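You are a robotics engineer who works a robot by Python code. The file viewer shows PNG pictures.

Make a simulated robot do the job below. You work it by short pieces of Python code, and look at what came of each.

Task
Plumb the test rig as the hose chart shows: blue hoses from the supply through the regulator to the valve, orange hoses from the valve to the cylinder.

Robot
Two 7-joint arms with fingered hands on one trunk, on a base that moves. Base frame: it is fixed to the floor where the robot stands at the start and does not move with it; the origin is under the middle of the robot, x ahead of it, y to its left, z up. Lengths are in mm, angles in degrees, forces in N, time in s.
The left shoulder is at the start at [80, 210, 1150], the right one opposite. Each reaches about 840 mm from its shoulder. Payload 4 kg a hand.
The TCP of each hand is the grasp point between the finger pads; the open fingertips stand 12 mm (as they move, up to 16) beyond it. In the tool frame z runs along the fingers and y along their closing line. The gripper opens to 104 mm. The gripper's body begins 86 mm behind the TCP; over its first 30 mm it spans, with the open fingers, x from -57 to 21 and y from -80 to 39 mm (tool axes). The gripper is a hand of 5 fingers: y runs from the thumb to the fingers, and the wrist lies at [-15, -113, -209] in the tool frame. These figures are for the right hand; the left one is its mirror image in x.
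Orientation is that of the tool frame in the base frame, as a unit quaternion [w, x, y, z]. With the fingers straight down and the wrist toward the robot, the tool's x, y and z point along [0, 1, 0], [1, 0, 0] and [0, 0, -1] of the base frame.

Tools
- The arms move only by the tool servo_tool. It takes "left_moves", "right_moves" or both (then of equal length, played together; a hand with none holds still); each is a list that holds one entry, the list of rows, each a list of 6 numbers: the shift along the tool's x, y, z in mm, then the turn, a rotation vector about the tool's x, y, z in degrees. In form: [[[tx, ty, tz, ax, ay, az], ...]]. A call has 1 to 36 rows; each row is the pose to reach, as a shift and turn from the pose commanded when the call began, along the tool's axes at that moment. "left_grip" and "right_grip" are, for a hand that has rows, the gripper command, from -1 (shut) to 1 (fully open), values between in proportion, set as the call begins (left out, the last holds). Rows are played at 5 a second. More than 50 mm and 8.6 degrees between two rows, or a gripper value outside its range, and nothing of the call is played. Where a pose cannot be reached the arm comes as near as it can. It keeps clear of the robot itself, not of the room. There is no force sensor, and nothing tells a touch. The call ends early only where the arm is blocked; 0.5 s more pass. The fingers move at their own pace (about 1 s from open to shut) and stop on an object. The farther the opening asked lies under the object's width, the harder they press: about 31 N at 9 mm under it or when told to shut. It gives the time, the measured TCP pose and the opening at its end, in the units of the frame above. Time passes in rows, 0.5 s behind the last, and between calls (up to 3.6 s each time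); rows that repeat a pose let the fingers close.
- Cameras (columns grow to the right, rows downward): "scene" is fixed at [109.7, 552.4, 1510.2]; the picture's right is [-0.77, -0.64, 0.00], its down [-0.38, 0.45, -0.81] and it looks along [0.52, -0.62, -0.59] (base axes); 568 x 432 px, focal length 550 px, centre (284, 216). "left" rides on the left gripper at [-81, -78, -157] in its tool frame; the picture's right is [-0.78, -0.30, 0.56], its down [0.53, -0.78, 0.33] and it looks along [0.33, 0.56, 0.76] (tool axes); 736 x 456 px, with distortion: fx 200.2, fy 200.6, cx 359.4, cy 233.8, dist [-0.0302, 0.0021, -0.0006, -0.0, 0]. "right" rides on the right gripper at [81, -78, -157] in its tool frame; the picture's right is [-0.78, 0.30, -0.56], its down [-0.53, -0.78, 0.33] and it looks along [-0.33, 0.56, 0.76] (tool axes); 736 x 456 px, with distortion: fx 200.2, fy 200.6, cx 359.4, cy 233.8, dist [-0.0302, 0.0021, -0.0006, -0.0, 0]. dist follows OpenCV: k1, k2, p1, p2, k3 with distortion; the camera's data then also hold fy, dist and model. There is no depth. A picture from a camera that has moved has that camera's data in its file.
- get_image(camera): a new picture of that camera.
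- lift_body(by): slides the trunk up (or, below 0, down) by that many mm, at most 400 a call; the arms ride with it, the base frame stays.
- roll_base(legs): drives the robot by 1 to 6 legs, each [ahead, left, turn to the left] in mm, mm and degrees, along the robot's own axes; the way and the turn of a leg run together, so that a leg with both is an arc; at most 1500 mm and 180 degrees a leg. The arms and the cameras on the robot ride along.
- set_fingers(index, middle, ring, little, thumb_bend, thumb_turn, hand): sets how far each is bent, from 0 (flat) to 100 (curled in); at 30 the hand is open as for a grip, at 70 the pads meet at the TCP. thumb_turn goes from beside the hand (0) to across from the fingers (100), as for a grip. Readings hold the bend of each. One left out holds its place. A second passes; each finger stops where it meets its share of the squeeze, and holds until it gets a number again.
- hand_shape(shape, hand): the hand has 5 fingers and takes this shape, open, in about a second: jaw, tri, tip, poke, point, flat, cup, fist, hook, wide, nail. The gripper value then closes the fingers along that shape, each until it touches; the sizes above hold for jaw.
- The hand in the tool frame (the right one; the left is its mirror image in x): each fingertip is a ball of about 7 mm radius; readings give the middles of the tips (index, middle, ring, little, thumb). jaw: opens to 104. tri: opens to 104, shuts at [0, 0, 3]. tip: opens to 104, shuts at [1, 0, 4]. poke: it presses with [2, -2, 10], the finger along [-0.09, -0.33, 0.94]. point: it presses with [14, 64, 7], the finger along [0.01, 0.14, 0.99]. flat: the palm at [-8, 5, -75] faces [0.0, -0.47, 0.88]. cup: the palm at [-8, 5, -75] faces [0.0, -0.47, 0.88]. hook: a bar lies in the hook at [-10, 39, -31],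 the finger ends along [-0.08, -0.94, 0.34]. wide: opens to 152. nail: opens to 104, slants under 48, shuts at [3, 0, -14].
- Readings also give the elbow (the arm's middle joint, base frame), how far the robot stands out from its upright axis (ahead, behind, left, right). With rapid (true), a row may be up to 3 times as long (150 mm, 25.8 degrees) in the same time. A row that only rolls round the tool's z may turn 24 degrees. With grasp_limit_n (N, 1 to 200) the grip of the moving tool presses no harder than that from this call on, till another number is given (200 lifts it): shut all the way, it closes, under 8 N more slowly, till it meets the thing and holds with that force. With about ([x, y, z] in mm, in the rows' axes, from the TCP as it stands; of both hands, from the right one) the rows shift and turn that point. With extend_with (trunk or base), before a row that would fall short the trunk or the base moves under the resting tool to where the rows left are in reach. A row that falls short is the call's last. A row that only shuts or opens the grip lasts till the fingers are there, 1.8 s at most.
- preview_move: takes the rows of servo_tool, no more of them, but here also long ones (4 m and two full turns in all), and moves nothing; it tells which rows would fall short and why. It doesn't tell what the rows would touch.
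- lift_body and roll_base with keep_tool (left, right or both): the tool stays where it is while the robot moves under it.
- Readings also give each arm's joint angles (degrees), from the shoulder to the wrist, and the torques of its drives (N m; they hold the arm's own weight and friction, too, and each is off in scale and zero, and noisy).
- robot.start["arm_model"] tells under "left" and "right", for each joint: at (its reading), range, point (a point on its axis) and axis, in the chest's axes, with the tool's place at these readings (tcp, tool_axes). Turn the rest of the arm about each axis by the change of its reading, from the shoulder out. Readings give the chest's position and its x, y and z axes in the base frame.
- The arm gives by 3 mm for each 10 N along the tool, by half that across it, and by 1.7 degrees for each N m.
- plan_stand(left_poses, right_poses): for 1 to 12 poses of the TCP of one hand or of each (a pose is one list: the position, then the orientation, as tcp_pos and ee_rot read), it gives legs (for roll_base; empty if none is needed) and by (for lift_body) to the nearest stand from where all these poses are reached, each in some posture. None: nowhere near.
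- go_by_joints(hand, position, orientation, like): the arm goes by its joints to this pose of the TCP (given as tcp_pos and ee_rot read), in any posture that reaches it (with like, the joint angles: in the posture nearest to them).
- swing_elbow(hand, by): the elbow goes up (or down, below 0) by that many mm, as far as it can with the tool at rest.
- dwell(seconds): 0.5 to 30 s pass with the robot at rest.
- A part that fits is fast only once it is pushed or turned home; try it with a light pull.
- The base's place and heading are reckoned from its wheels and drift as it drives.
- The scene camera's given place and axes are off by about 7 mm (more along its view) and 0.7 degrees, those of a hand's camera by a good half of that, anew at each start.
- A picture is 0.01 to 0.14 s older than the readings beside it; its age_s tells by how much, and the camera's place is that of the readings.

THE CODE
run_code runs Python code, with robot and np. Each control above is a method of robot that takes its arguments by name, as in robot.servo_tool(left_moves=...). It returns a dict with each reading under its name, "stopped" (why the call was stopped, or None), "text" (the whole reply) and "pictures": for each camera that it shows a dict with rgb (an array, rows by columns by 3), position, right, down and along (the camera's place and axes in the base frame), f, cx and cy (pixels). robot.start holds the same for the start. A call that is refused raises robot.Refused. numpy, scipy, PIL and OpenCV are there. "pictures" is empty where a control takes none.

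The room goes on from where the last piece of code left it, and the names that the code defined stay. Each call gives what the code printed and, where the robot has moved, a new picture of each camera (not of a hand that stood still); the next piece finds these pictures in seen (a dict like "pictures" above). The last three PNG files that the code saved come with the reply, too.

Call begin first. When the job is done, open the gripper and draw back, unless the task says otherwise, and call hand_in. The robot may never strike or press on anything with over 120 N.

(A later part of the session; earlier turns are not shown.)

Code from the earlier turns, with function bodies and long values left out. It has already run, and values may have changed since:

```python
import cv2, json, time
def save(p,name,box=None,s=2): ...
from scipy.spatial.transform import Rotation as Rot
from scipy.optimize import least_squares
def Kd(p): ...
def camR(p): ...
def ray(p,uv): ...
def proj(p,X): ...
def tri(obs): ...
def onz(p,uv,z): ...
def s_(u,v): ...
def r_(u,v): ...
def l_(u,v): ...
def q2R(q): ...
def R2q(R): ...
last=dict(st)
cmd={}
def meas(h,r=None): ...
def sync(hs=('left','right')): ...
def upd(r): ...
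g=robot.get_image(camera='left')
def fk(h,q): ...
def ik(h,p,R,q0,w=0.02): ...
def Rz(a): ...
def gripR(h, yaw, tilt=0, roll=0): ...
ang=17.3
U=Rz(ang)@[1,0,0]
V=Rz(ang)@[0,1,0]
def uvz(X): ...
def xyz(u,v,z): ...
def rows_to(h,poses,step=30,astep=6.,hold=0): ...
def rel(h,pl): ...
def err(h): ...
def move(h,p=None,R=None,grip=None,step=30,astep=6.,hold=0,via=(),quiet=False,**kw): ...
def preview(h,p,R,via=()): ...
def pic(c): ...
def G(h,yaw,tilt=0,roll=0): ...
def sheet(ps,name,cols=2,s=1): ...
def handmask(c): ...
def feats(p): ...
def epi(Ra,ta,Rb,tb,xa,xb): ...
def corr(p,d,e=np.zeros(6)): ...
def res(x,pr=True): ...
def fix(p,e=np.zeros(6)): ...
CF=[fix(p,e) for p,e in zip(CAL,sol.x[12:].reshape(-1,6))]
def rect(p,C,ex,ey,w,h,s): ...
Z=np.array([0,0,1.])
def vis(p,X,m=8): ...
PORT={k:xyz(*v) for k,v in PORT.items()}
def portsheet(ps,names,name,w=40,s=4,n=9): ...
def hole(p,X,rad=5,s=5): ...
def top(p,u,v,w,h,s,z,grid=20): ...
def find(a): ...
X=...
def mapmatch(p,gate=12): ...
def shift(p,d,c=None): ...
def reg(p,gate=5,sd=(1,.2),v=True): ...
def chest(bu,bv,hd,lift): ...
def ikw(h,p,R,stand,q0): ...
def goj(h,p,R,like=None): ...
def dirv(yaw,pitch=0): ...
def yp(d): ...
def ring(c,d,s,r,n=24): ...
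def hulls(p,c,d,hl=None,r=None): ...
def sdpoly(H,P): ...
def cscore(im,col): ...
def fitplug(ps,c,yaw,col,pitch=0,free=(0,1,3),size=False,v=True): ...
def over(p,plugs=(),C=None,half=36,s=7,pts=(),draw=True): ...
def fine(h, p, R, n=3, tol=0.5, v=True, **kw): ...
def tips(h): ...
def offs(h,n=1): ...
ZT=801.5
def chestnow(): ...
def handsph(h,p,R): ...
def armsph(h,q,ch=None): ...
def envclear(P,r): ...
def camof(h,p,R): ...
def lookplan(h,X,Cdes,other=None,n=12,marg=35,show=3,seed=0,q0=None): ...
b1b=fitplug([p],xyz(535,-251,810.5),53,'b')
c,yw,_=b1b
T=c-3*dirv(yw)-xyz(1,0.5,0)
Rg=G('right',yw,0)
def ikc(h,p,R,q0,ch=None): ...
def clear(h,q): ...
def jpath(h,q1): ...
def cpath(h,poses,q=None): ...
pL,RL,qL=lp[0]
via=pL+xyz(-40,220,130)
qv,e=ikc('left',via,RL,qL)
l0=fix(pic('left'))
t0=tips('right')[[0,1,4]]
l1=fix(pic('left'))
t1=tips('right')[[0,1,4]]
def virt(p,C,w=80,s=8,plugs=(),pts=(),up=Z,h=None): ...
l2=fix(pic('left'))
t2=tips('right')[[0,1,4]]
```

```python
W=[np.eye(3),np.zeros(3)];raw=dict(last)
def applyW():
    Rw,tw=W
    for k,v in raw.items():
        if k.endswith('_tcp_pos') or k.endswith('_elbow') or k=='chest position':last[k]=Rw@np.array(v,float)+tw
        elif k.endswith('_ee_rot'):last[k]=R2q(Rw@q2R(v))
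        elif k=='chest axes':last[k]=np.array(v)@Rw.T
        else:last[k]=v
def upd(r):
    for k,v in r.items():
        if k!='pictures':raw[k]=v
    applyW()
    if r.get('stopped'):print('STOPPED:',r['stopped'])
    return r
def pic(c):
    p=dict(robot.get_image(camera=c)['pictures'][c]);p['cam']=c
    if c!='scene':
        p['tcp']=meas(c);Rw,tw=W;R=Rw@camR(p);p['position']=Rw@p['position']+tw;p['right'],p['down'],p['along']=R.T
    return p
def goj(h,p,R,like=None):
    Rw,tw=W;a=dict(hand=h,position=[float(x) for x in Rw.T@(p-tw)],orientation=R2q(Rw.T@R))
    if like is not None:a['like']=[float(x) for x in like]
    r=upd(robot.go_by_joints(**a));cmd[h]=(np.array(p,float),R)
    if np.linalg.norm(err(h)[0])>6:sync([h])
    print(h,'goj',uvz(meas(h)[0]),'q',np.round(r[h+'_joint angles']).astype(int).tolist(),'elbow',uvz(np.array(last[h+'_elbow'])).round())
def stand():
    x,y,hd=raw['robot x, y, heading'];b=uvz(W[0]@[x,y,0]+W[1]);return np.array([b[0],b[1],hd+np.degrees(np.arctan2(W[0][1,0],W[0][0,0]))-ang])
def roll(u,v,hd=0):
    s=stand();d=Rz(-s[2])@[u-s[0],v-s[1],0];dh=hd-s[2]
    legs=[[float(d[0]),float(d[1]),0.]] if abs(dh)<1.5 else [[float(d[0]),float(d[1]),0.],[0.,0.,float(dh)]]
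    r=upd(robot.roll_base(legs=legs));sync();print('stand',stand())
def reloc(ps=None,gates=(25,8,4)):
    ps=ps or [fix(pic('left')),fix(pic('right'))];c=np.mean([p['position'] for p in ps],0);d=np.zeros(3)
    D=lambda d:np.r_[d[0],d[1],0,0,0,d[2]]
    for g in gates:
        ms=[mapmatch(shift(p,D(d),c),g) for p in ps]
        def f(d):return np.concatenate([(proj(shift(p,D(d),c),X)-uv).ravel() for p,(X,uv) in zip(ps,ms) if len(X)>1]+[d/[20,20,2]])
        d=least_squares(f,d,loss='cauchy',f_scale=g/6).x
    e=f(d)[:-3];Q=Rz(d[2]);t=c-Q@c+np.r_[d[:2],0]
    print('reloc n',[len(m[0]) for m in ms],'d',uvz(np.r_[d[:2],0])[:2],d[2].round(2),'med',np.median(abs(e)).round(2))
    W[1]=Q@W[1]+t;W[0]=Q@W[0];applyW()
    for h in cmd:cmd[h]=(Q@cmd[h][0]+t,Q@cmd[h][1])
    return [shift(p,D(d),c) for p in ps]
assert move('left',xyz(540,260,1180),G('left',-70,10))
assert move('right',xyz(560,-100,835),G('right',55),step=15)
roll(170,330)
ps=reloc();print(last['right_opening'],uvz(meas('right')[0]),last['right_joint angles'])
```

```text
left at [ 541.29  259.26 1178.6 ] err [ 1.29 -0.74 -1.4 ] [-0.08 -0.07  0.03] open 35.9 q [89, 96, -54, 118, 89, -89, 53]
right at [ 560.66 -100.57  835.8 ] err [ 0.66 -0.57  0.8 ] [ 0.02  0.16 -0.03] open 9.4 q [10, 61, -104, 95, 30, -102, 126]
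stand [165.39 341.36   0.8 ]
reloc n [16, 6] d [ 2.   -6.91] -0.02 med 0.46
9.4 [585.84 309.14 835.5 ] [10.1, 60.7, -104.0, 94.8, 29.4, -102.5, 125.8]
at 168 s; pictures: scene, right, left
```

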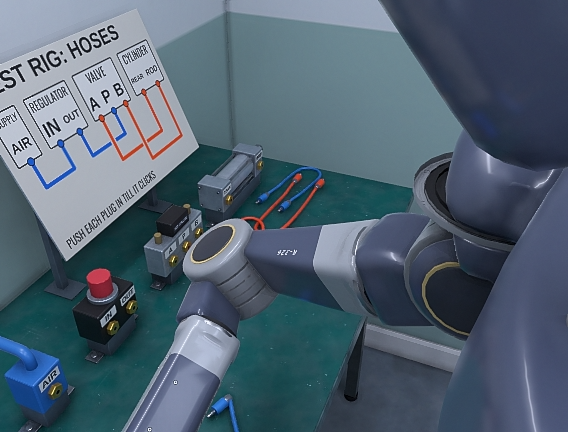

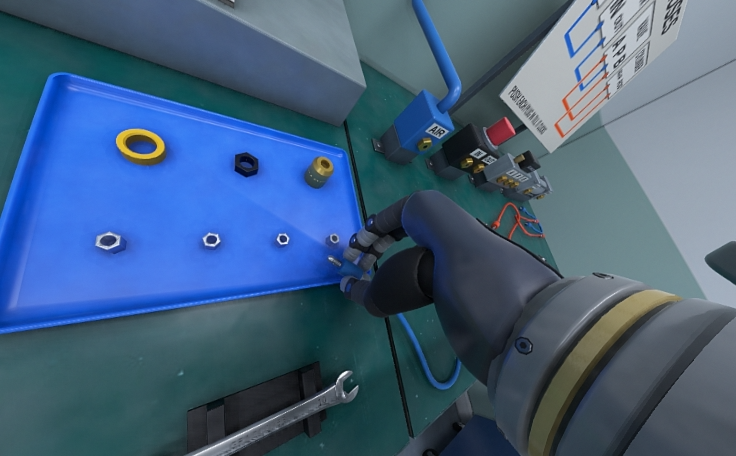

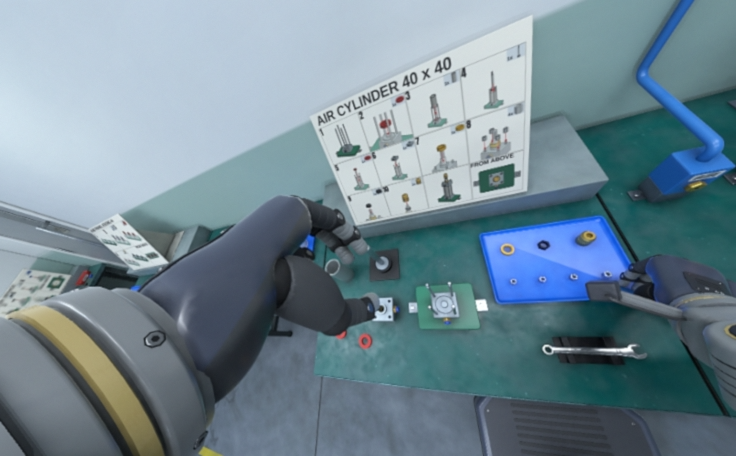

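```python
assert move('right',cmd['right'][0]+[0,0,35],step=10)
assert move('right',xyz(640,170,868),G('right',30),step=15,hold=2)
assert move('left',xyz(560,380,1150),G('left',-80,10),hold=2)
ps=reloc();print(last['right_opening'],uvz(np.array(last['right_elbow'])))
sheet([top(q,600,330,400,400,1.6,805,50) for q in (CF[9],ps[0])],'a.png')
save(top(ps[0],590,60,600,380,2,808,50),'b.png',s=1)
```

```text
right at [587.29 309.42 872.1 ] err [1.45 0.28 1.6 ] [ 0.3  -0.21  0.09] open 9.1 q [10, 63, -100, 99, 32, -107, 124]
right at [638.49 168.6  867.9 ] err [-1.51 -1.4  -0.1 ] [-0.05  0.1   0.33] open 9.1 q [31, 64, -99, 95, 34, -107, 126]
left at [ 557.67  376.69 1149.4 ] err [-2.33 -3.31 -0.6 ] [0.06 0.03 0.03] open 35.9 q [28, 107, -67, 120, 78, -101, 104]
reloc n [75, 13] d [-1.   -0.07] 0.22 med 0.54
9.1 [ 475.32  -27.29 1104.8 ]
at 175 s; pictures: scene, right, left, a.png, b.png
```

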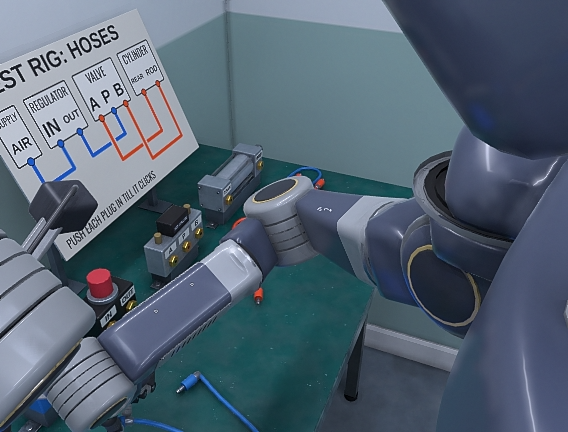

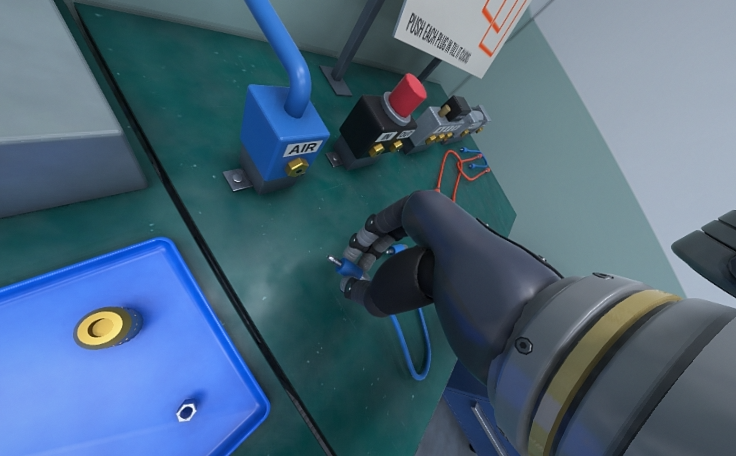

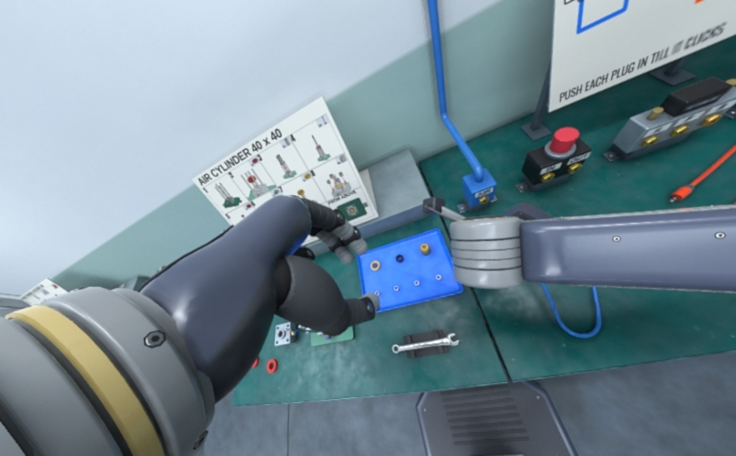

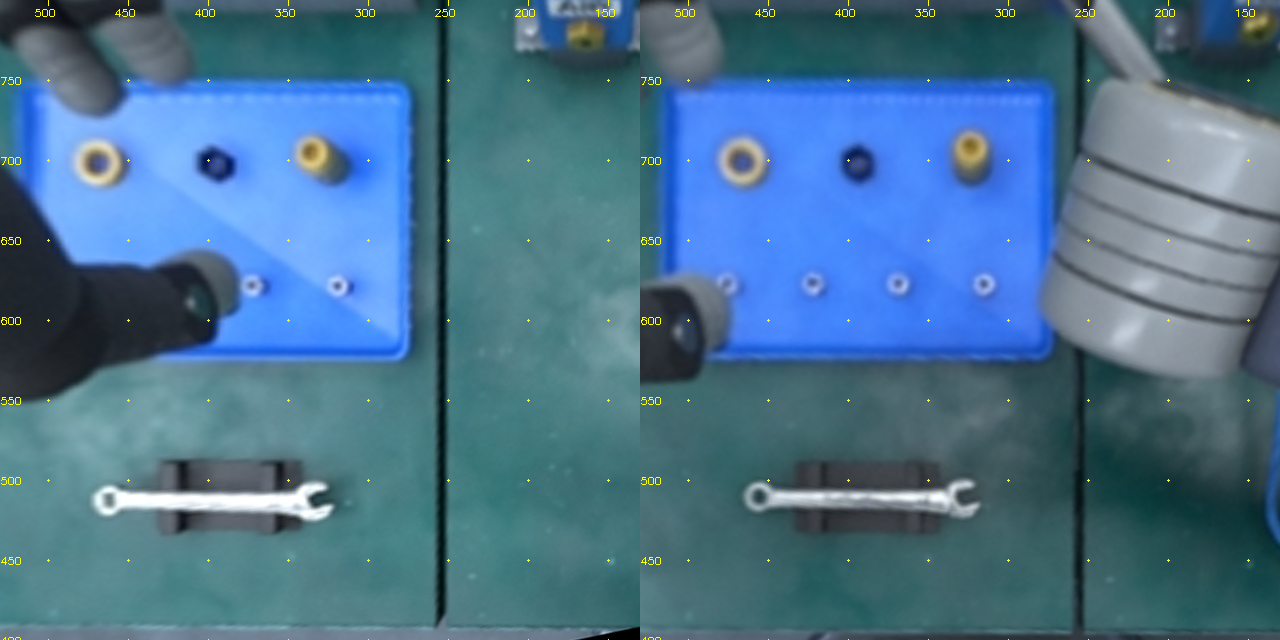

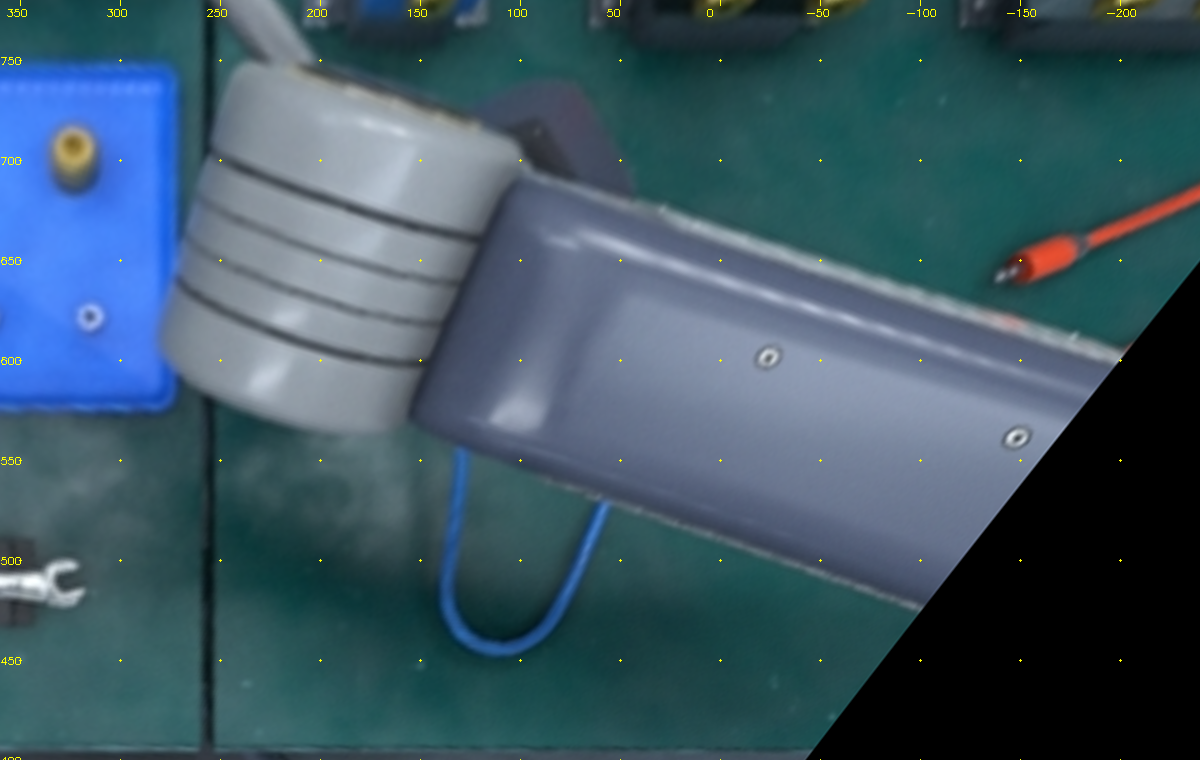

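```python
def envclear(P,r):
    u=P@U;v=P@V;z=P[:,2];Y=np.c_[u,v,z]
    def box(lo,hi):
        d=np.maximum(np.array(lo)-Y,Y-np.array(hi));return np.linalg.norm(np.maximum(d,0),axis=1)+np.minimum(d.max(1),0)
    ds=[box((408,-665,0),(1100,2000,ZT+15)),box((745,-570,0),(830,190,900)),box((755,-45,0),(815,60,950)),box((765,145,0),(1100,180,1000)),v+850,
        np.maximum((825+(z-900)*.4-u)*.93,np.maximum(v-130,-500-v)),
        box((460,270,0),(760,560,840)),box((765,255,0),(1100,1000,870)),box((800,380,0),(1100,1000,1200)),box((480,560,0),(760,1000,1010))]
    return np.min(ds,0)-r
PORT['AIR']=xyz(746.9,162.1,862.5)
Ti=PORT['AIR']-U*45+[0,0,2]
preview('right',Ti,G('right',0));preview('right',Ti+U*35,G('right',0),via=[(Ti,G('right',0))])
assert move('right',Ti,G('right',0),step=15,hold=2)
print(uvz(np.array(last['right_elbow'])),clear('right',last['right_joint angles']))
lp=lookplan('left',PORT['AIR']-U*10,PORT['AIR']+xyz(-90,120,30),n=14,marg=30)
```

```text
every row is in reach
right fingertips at the last pose, as now bent (base frame): [[631.0, 362.0, 861.0], [613.0, 357.0, 861.0], [594.0, 366.0, 931.0], [582.0, 363.0, 936.0], [614.0, 384.0, 862.0]]
every row is in reach
right fingertips at the last pose, as now bent (base frame): [[664.0, 372.0, 861.0], [647.0, 368.0, 861.0], [627.0, 376.0, 931.0], [615.0, 374.0, 936.0], [648.0, 394.0, 862.0]]
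right at [700.65 162.33 864.3 ] err [-1.25  0.23 -0.2 ] [ 0.26 -0.19  0.03] open 9.1 q [16, 65, -85, 66, 40, -112, 137]
[ 507.76   33.25 1101.7 ] (np.float64(17.607920975770433), np.float64(98.37502426657824))
2 cost 156 [5, 68, -120, 82, -68, -7, -18] tcp [579. 115. 902.] cam [615. 304. 922.] px [571. 177.] env 30 elbow [ 525.  595. 1127.]
8 cost 279 [-8, 26, -61, 76, 26, -22, -160] tcp [602.  73. 903.] cam [587. 266. 913.] px [571. 180.] env 29 elbow [371. 548. 955.]
6 cost 363 [5, 29, -73, 85, 34, -34, -153] tcp [589. 109. 894.] cam [576. 301. 921.] px [554. 243.] env 30 elbow [383. 579. 963.]
at 177 s; pictures: scene, right
```

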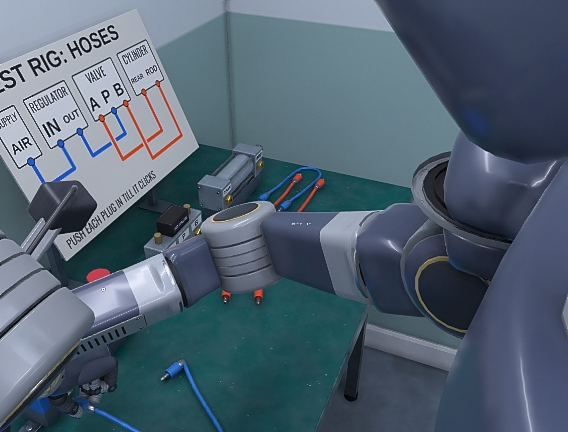

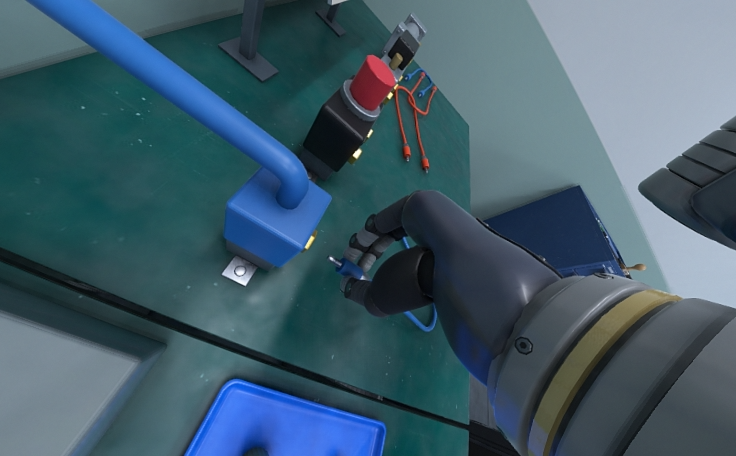

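```python
lp2=lookplan('left',PORT['AIR']-U*10,PORT['AIR']+xyz(-30,170,45),n=16,marg=30,q0=lp[0][2],seed=1)
def lookgo(h,pl,off,go=True):
    p,R,q=pl;via=p+off;qv,e=ikc(h,via,R,q);a=jpath(h,qv);b=cpath(h,[(via+(p-via)*t,R) for t in np.linspace(0,1,8)],qv)
    print('via',np.round(qv),round(e,1),'jpath',a,'cpath',b)
    if go:
        assert e<2 and min(a)>15 and min(b[0])>15
        goj(h,via,R,qv);assert move(h,p,R,step=25,hold=2);print(clear(h,last[h+'_joint angles']))
    return via
lookgo('left',lp2[0],xyz(-40,60,100),False)
```

```text
12 cost 157 [-41, 83, 136, 68, 115, 104, -125] tcp [577. 233. 926.] cam [706. 378. 930.] px [572. 179.] env 29 elbow [ 466.  343. 1207.]
6 cost 157 [-41, 83, 136, 68, 115, 104, -126] tcp [577. 234. 926.] cam [707. 377. 932.] px [570. 174.] env 29 elbow [ 466.  343. 1207.]
0 cost 252 [15, 73, -117, 82, -31, 22, -58] tcp [570. 165. 910.] cam [655. 336. 943.] px [573. 192.] env 30 elbow [ 520.  643. 1149.]
via [ -43.   99.  130.   92.  102.  115. -134.] 0.0 jpath [-41.95  58.94] cpath (array([25.75, 44.26]), np.float64(0.0), [-39, 85, 139, 68, 111, 102, -125])
at 177 s; pictures: none, as the robot has not moved
```

```python
vL=lookgo('left',lp2[2],xyz(-30,120,110))
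pl_,pr_=reg(fix(pic('left')),gate=8,sd=(2,.3)),reg(fix(pic('right')),gate=8,sd=(2,.3))
X=PORT['AIR'];g=(meas('right')[0]+U*3-Z*4,0,0)
sheet([virt(q,X-U*18,80,8,plugs=[g],pts=[X]) for q in (pl_,pr_)],'a.png')
print(last['right_opening'])
```

```text
via [  41.   91. -115.  108.  -29.   29.  -55.] 0.0 jpath [ 69.6  -26.76] cpath (array([29.47, 42.75]), np.float64(0.0), [15, 73, -117, 82, -31, 23, -58])
Traceback (most recent call last):
  File "code35", line 2, in <module>
    vL=lookgo('left',lp2[2],xyz(-30,120,110))
  File "code34", line 7, in lookgo
    assert e<2 and min(a)>15 and min(b[0])>15
           ^^^^^^^^^^^^^^^^^^^^^^^^^^^^^^^^^^
AssertionError
at 177 s; pictures: none, as the robot has not moved
```

```python
print(clear('left',last['left_joint angles']))
assert move('left',xyz(540,520,1130),G('left',-90,10))
vL=lookgo('left',lp2[2],xyz(-70,130,90))
pl_,pr_=reg(fix(pic('left')),gate=8,sd=(2,.3)),reg(fix(pic('right')),gate=8,sd=(2,.3))
X=PORT['AIR'];g=(meas('right')[0]+U*3-Z*4,0,0)
sheet([virt(q,X-U*18,80,8,plugs=[g],pts=[X]) for q in (pl_,pr_)],'a.png')
print(last['right_opening'])
```

```text
(np.float64(196.41461628578816), np.float64(98.37502426657824))
left at [ 540.33  518.95 1131.2 ] err [ 0.33 -1.05  1.2 ] [-0.08 -0.08 -0.19] open 35.9 q [68, 89, -56, 132, 83, -92, 64]
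via [  45.   90. -120.  115.  -31.   24.  -58.] 0.0 jpath [47.24 -9.7 ] cpath (array([29.83, 43.59]), np.float64(0.0), [15, 73, -117, 82, -31, 23, -58])
Traceback (most recent call last):
  File "code36", line 4, in <module>
    vL=lookgo('left',lp2[2],xyz(-70,130,90))
  File "code34", line 7, in lookgo
    assert e<2 and min(a)>15 and min(b[0])>15
           ^^^^^^^^^^^^^^^^^^^^^^^^^^^^^^^^^^
AssertionError
at 179 s; pictures: scene, left
```

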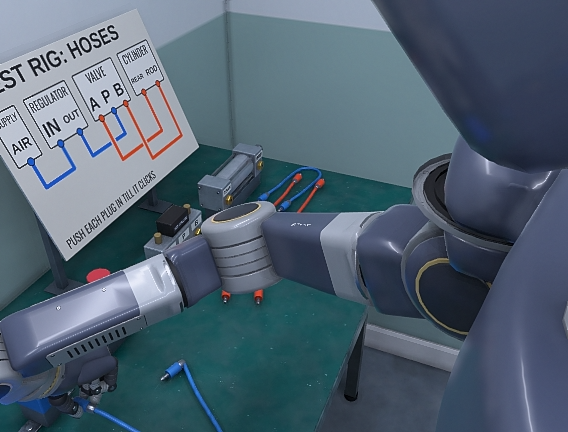

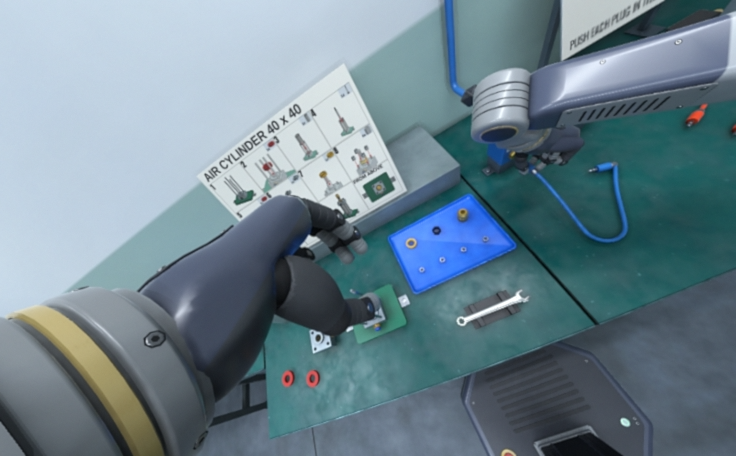

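```python
def findvia(h,pl):
    p,R,q=pl;sx=1 if h=='left' else -1;best=[]
    for du in(-40,-100,-160):
        for dv in(0,100,200,300):
            for dz in(80,150,220):
                off=xyz(du,dv*sx,dz);qv,e=ikc(h,p+off,R,q)
                if e>1:continue
                best.append((min(min(jpath(h,qv)),70)-np.linalg.norm(off)*.03,tuple(off)))
    best.sort(reverse=True)
    for s,off in best[:6]:
        off=np.array(off);qv,e=ikc(h,p+off,R,q);b=cpath(h,[(p+off*(1-t),R) for t in np.linspace(0,1,8)],qv)
        if min(b[0])>18 and b[1]<2:print('off',uvz(off),s);return off
off=findvia('left',lp2[2])
vL=lookgo('left',lp2[2],off)
pl_,pr_=reg(fix(pic('left')),gate=8,sd=(2,.3)),reg(fix(pic('right')),gate=8,sd=(2,.3))
X=PORT['AIR'];g=(meas('right')[0]+U*3-Z*4,0,0)
sheet([virt(q,X-U*18,80,8,plugs=[g],pts=[X]) for q in (pl_,pr_)],'a.png')
print(last['right_opening'])
```

```text
off [-100.  100.  220.] 62.153981901626786
via [  44.  111. -100.  125.  -21.   24.  -38.] 0.0 jpath [105.84  78.56] cpath (array([28.24, 36.05]), np.float64(0.0), [15, 72, -116, 82, -33, 23, -57])
Traceback (most recent call last):
  File "code37", line 15, in <module>
    vL=lookgo('left',lp2[2],off)
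  File "code34", line 8, in lookgo
    goj(h,via,R,qv);assert move(h,p,R,step=25,hold=2);print(clear(h,last[h+'_joint angles']))
    ~~~^^^^^^^^^^^^
  File "code31", line 24, in goj
    r=upd(robot.go_by_joints(**a));cmd[h]=(np.array(p,float),R)
          ~~~~~~~~~~~~~~~~~~^^^^^
Refused: it found no way there; nothing moved
at 179 s; pictures: scene
```

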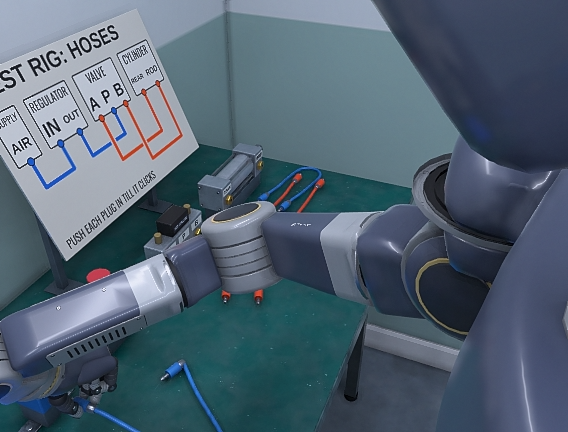

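```python
def gojs(h,q1,n=3,end=None):
    q0=np.array(last[h+'_joint angles'])
    for i in range(1,n+1):
        q=q0+(q1-q0)*i/n;_,_,p,R=armsph(h,q)
        if i==n and end is not None:p,R=end
        goj(h,p,R,q)
def lookgo(h,pl,off,n=3):
    p,R,q=pl;via=p+off;qv,e=ikc(h,via,R,q);a=jpath(h,qv);b=cpath(h,[(via+(p-via)*t,R) for t in np.linspace(0,1,8)],qv)
    print('via',np.round(qv),round(e,1),'jpath',a,'cpath',b)
    assert e<2 and min(a)>15 and min(b[0])>15
    gojs(h,qv,n,(via,R))
    b=cpath(h,[(via+(p-via)*t,R) for t in np.linspace(0,1,8)]);print(b);assert min(b[0])>12
    assert move(h,p,R,step=25,hold=2);print(clear(h,last[h+'_joint angles']))
    return via
vL=lookgo('left',lp2[2],off)
pl_,pr_=reg(fix(pic('left')),gate=8,sd=(2,.3)),reg(fix(pic('right')),gate=8,sd=(2,.3))
X=PORT['AIR'];g=(meas('right')[0]+U*3-Z*4,0,0)
sheet([virt(q,X-U*18,80,8,plugs=[g],pts=[X]) for q in (pl_,pr_)],'a.png')
print(last['right_opening'])
```

```text
via [  44.  111. -100.  125.  -21.   24.  -38.] 0.0 jpath [105.84  78.56] cpath (array([28.24, 36.05]), np.float64(0.0), [15, 72, -116, 82, -33, 23, -57])
left goj [ 645.17  442.12 1201.3 ] q [60, 94, -68, 130, 50, -55, 27] elbow [ 379.  815. 1236.]
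Traceback (most recent call last):
  File "code38", line 16, in <module>
    vL=lookgo('left',lp2[2],off)
  File "code38", line 12, in lookgo
    gojs(h,qv,n,(via,R))
    ~~~~^^^^^^^^^^^^^^^^
  File "code38", line 7, in gojs
    goj(h,p,R,q)
    ~~~^^^^^^^^^
  File "code31", line 24, in goj
    r=upd(robot.go_by_joints(**a));cmd[h]=(np.array(p,float),R)
          ~~~~~~~~~~~~~~~~~~^^^^^
Refused: it found no way there; nothing moved
at 180 s; pictures: scene, left
```

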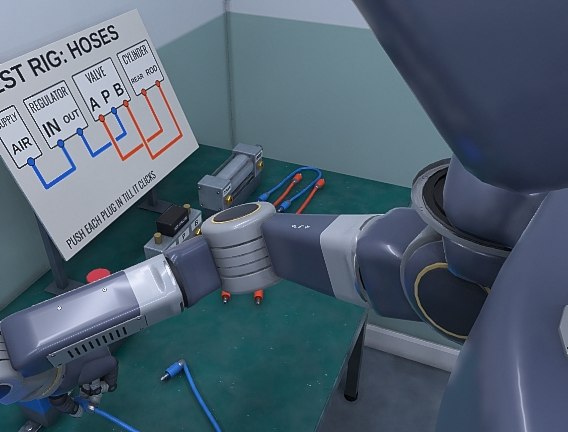

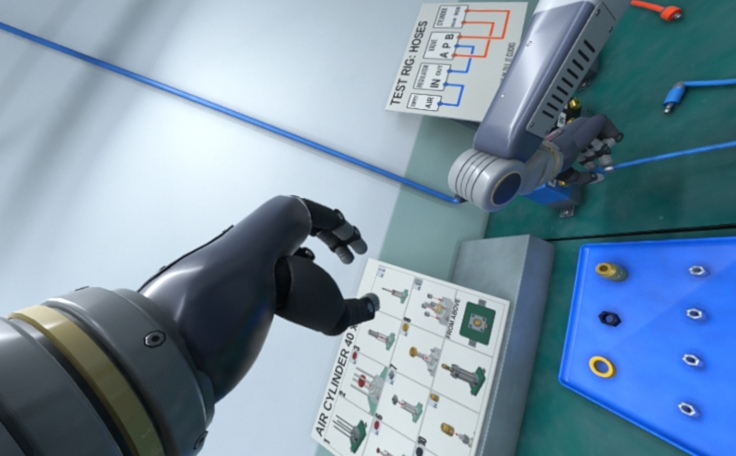

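```python
p_,R_o,q_=lp2[2]
way=[(p_+xyz(-60,160,200),R_o),(p_+xyz(-20,50,50),R_o),(p_,R_o)]
pl=rows_to('left',way,40,10);print(cpath('left',pl))
preview('left',p_,R_o,via=way[:-1])
```

```text
(array([23.87, 43.63]), np.float64(0.0), [16, 72, -114, 82, -37, 24, -53])
every row is in reach
left fingertips at the last pose, as now bent (base frame): [[492.0, 328.0, 884.0], [477.0, 322.0, 891.0], [451.0, 376.0, 925.0], [439.0, 378.0, 930.0], [503.0, 336.0, 934.0]]
at 180 s; pictures: scene
```

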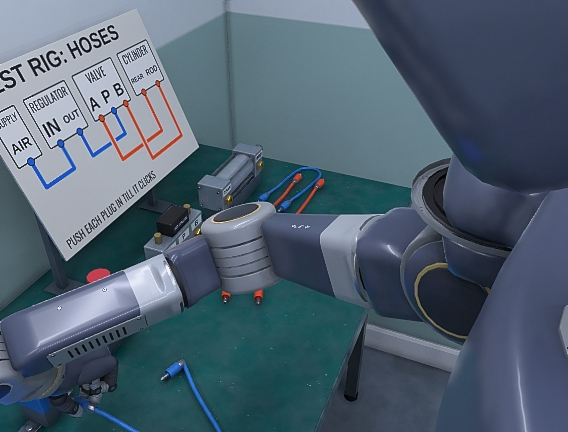

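```python
for w in way:
    assert move('left',*w,step=25,hold=1);cl=clear('left',last['left_joint angles']);print(cl);assert min(cl)>15
pl_,pr_=reg(fix(pic('left')),gate=8,sd=(2,.3)),reg(fix(pic('right')),gate=8,sd=(2,.3))
X=PORT['AIR'];g=(meas('right')[0]+U*3-Z*4,0,0)
sheet([virt(q,X-U*18,80,8,plugs=[g],pts=[X]) for q in (pl_,pr_)],'a.png')
print(last['right_opening'])
```

```text
left at [ 509.86  326.39 1110.2 ] err [-0.5   1.17  0.08] [-0.17 -0.23 -0.33] open 35.9 q [57, 99, -99, 120, -32, 41, -42]
(np.float64(118.71269240903985), np.float64(95.26864716738584))
left at [553.17 215.87 960.8 ] err [2.81 0.64 0.68] [-0.09 -0.12 -0.26] open 35.9 q [28, 78, -115, 97, -43, 25, -47]
(np.float64(45.978206577192864), np.float64(53.595664077614856))
left at [570.89 166.68 909.1 ] err [ 0.53  1.46 -1.02] [-0.17 -0.15 -0.26] open 35.9 q [18, 69, -112, 82, -44, 25, -51]
(np.float64(16.933467893908016), np.float64(44.14307345151521))
few matches 0
few matches 0
9.2
at 190 s; pictures: scene, left, a.png
```

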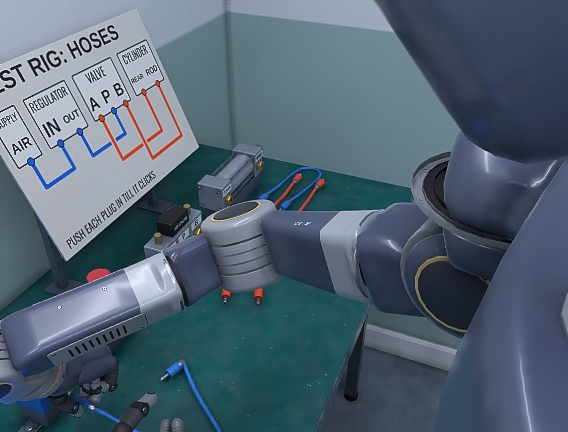

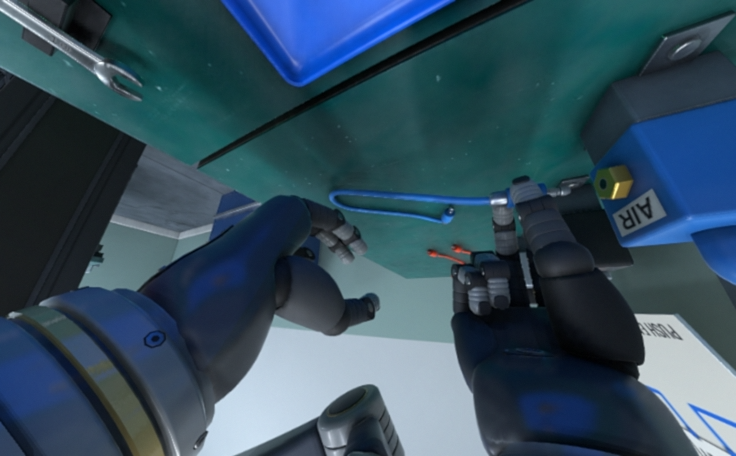

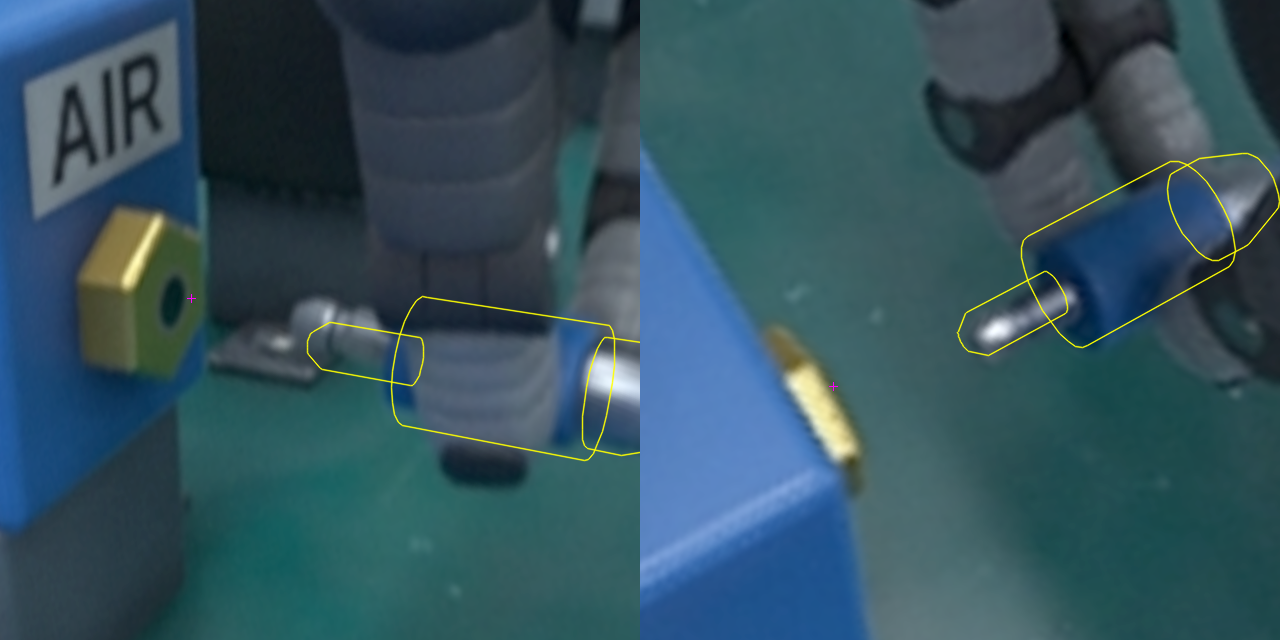

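```python
def drawnut(im,vc,X,Rr=11.4,L=8,col=(255,0,255)):
    t=np.radians(np.arange(6)*60);Hx=X+Rr*(np.cos(t)[:,None]*Z+np.sin(t)[:,None]*V)
    a=np.round(proj(vc,Hx)).astype(np.int32);b=np.round(proj(vc,Hx+U*L)).astype(np.int32)
    cv2.polylines(im,[a],True,col,1,cv2.LINE_AA)
    for i in range(6):cv2.line(im,tuple(map(int,a[i])),tuple(map(int,b[i])),col,1,cv2.LINE_AA)
    cv2.polylines(im,[np.round(proj(vc,ring(X,U,0,3.4))).astype(np.int32)],True,col,1,cv2.LINE_AA)
def ticks(im):
    for k in range(0,im.shape[1],50):cv2.line(im,(k,0),(k,6),(255,255,255));cv2.putText(im,str(k),(k-10,17),0,.35,(255,255,255))
    for k in range(0,im.shape[0],50):cv2.line(im,(0,k),(6,k),(255,255,255));cv2.putText(im,str(k),(7,k+4),0,.35,(255,255,255))
    return im
VC=[]
def duo(ps,X,plug=None,name='a.png',w=70,s=10,C=None,nut=True):
    global VC;VC=[];ims=[]
    for q in ps:
        im=virt(q,X-U*20 if C is None else C,w,s,plugs=[plug] if plug else []);VC.append(virt.cam)
        if nut:drawnut(im,virt.cam,X)
        ims.append(ticks(im))
    sheet(ims,name)
def nudge(p,vc,X,dpx):
    # the real thing shows dpx pixels off the drawn model: move the camera so that they agree
    D=np.linalg.norm(X-p['position']);q=dict(p);q['position']=p['position']-(vc['right']*dpx[0]+vc['down']*dpx[1])*D/vc['f'];return q
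duo([pl_,pr_],X)
```

```text
at 190 s; pictures: a.png
```

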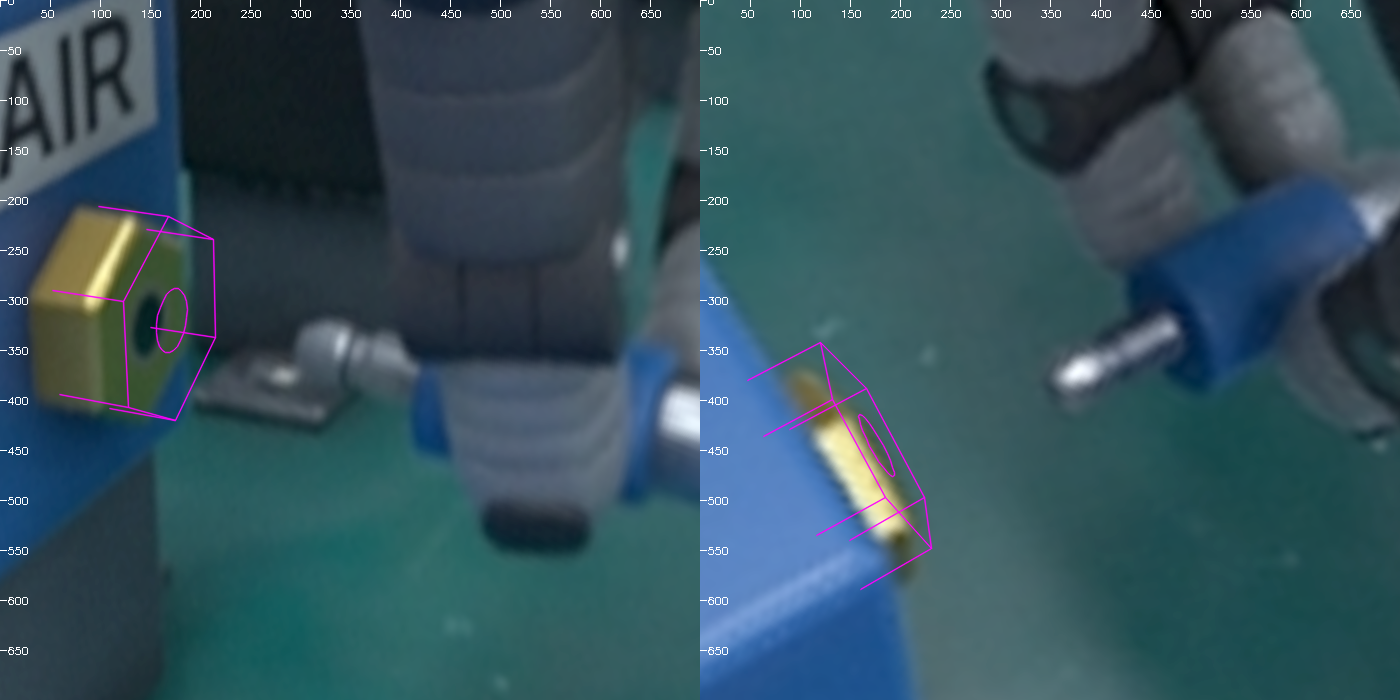

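```python
def plugfrom(ps,X,dpx,ball,back,name='a.png'):
    qs=[nudge(p,vc,X,d) for p,vc,d in zip(ps,VC,dpx)];vcs=[dict(vc,position=q['position']) for vc,q in zip(VC,qs)]
    B,r=tri([(vc,np.array(b,float)) for vc,b in zip(vcs,ball)])
    n=[np.cross(ray(vc,b)[1],ray(vc,k)[1]) for vc,b,k in zip(vcs,ball,back)];d=np.cross(*n);d/=np.linalg.norm(d);d*=np.sign(d@U)
    yw,pt=yp(d);c=B-d*22.3
    print('ball-port',uvz(B-X),'resid',r,'yaw %.1f pitch %.1f'%(yw,pt))
    duo(qs,X,(c,yw,pt),name);return B,d,qs
B,d,qs=plugfrom([pl_,pr_],X,[(-23,4),(-13,23)],[(325,348),(376,382)],[(650,426),(639,234)])
```

```text
ball-port [-21.83   4.3    2.59] resid [ 0.1  -0.06 -0.04  0.11] yaw 2.8 pitch 5.7
at 190 s; pictures: a.png
```

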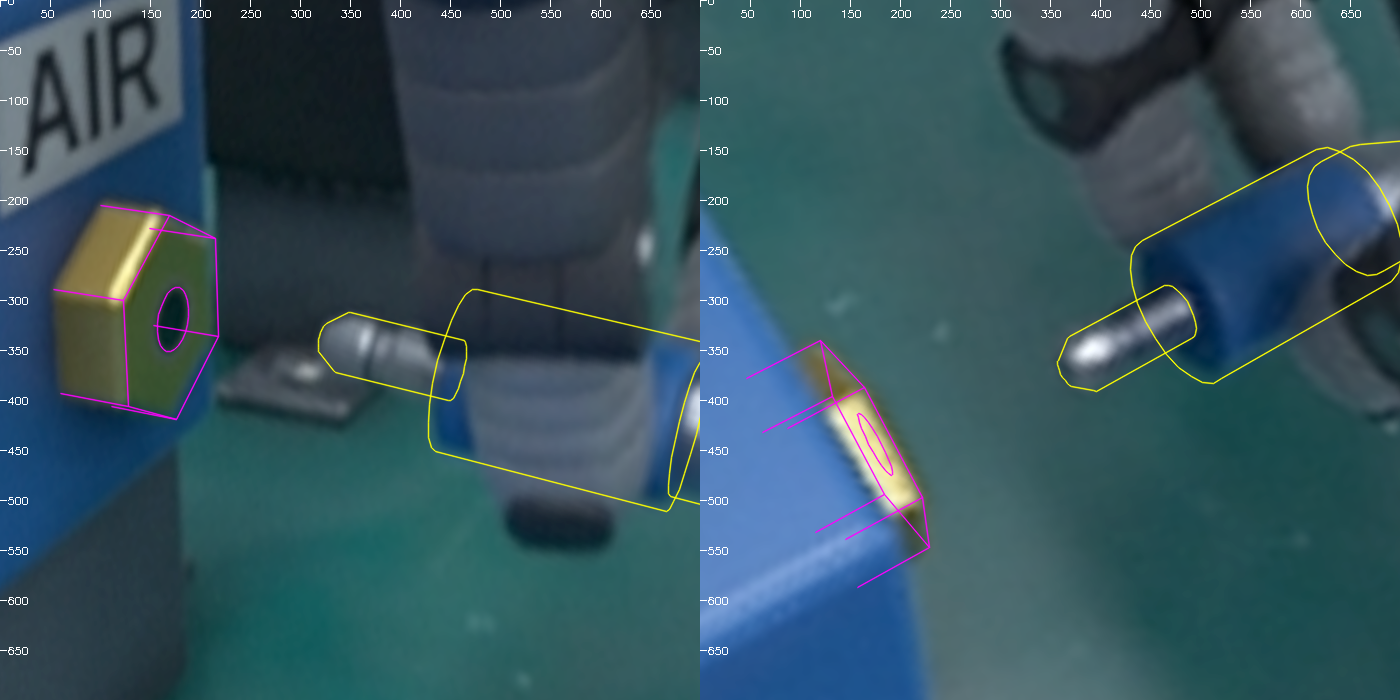

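```python
def align(h,B,d,X,gap=7,ky=1.,kp=1.,**kw):
    yw,pt=yp(d);Q=Rot.from_rotvec(V*np.radians(pt*kp)).as_matrix()@Rz(-yw*ky)
    pm=meas(h)[0];lever=B-pm;tgt=X-U*gap
    return move(h,cmd[h][0]+(tgt-B)+lever-Q@lever,Q@cmd[h][1],step=5,astep=2,hold=2,**kw)
align('right',B,d,X,gap=7,kp=.6,grip=-1,grasp_limit_n=14)
pl_,pr_=fix(pic('left')),fix(pic('right'))
duo([pl_,pr_],X)
save(virt(pl_,X+[0,0,60],220,3.5),'b.png',s=1)
```

```text
right at [715.15 160.17 862.9 ] err [-1.45  1.22 -0.42] [-0.07 -0.15  0.28] open 9.9 q [12, 66, -83, 56, 43, -111, 133]
at 192 s; pictures: scene, right, a.png, b.png
```

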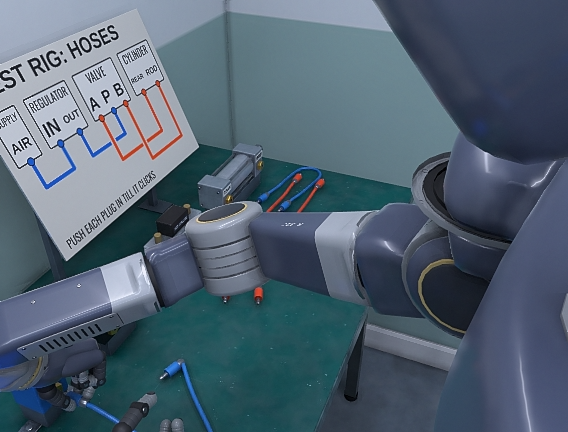

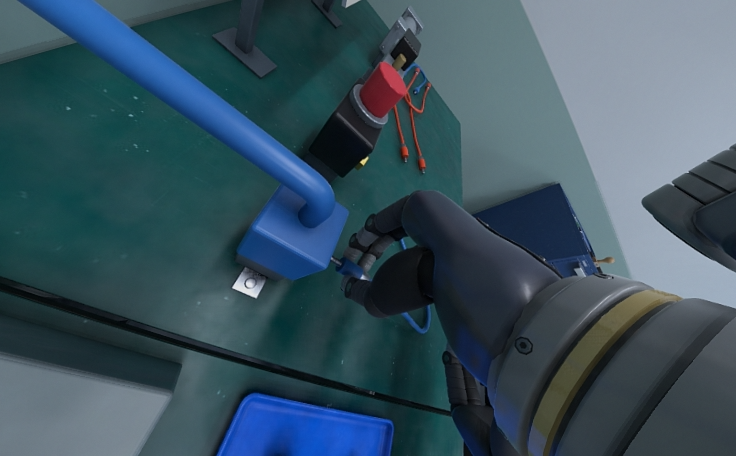

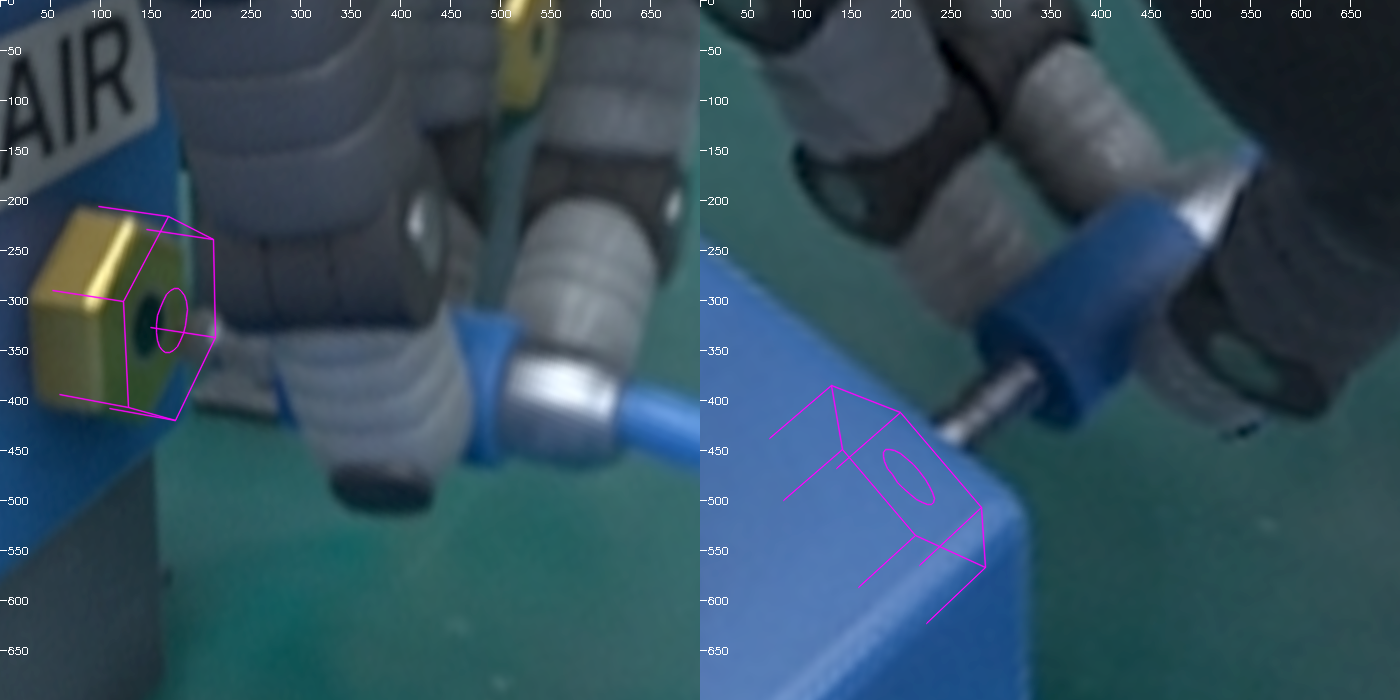

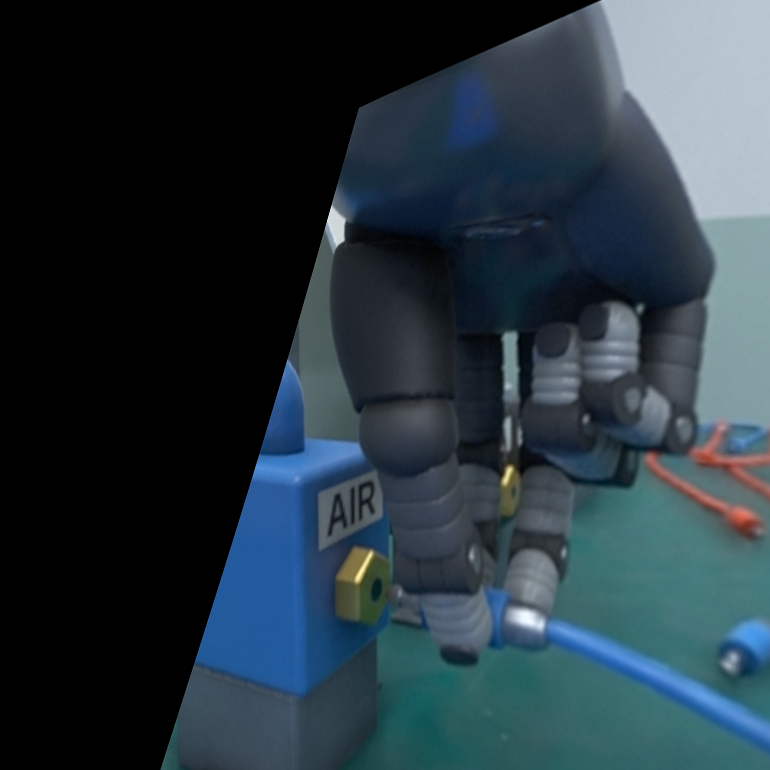

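```python
def push(h,steps,obs,X,name='a.png',**kw):
    ims=[]
    for s in steps:
        move(h,cmd[h][0]+U*s,step=2,hold=1,quiet=True,**kw)
        q=fix(pic(obs));im=virt(q,X-U*12,60,7);cv2.putText(im,'%.1f'%uvz(cmd[h][0])[0],(5,15),0,.5,(255,255,0));ims.append(im)
        print(uvz(cmd[h][0]),'err',uvz(err(h)[0]),err(h)[1],'open',last[h+'_opening'],last[h+'_joint torques'])
    sheet(ims,name,cols=min(3,len(ims)))
move('right',cmd['right'][0]+V*0.5,quiet=True)
push('right',[6,4,4],'left',X)
```

```text
[722.6  159.45 863.32] err [-0.02  1.05  0.38] [-0.07 -0.15  0.28] open 9.8 [0.53, 16.03, 1.46, 2.86, -0.84, -0.68, 0.19]
[726.6  159.45 863.32] err [-0.66 -0.61  0.28] [-0.12  0.2   0.29] open 8.5 [0.41, 17.25, 2.04, 2.02, -1.31, 0.09, 0.26]
[730.6  159.45 863.32] err [-2.07 -0.68 -0.72] [-0.1   0.08  0.29] open 8.9 [0.04, 18.13, 2.22, 2.16, -1.59, 0.69, 0.33]
at 195 s; pictures: scene, right, a.png
```

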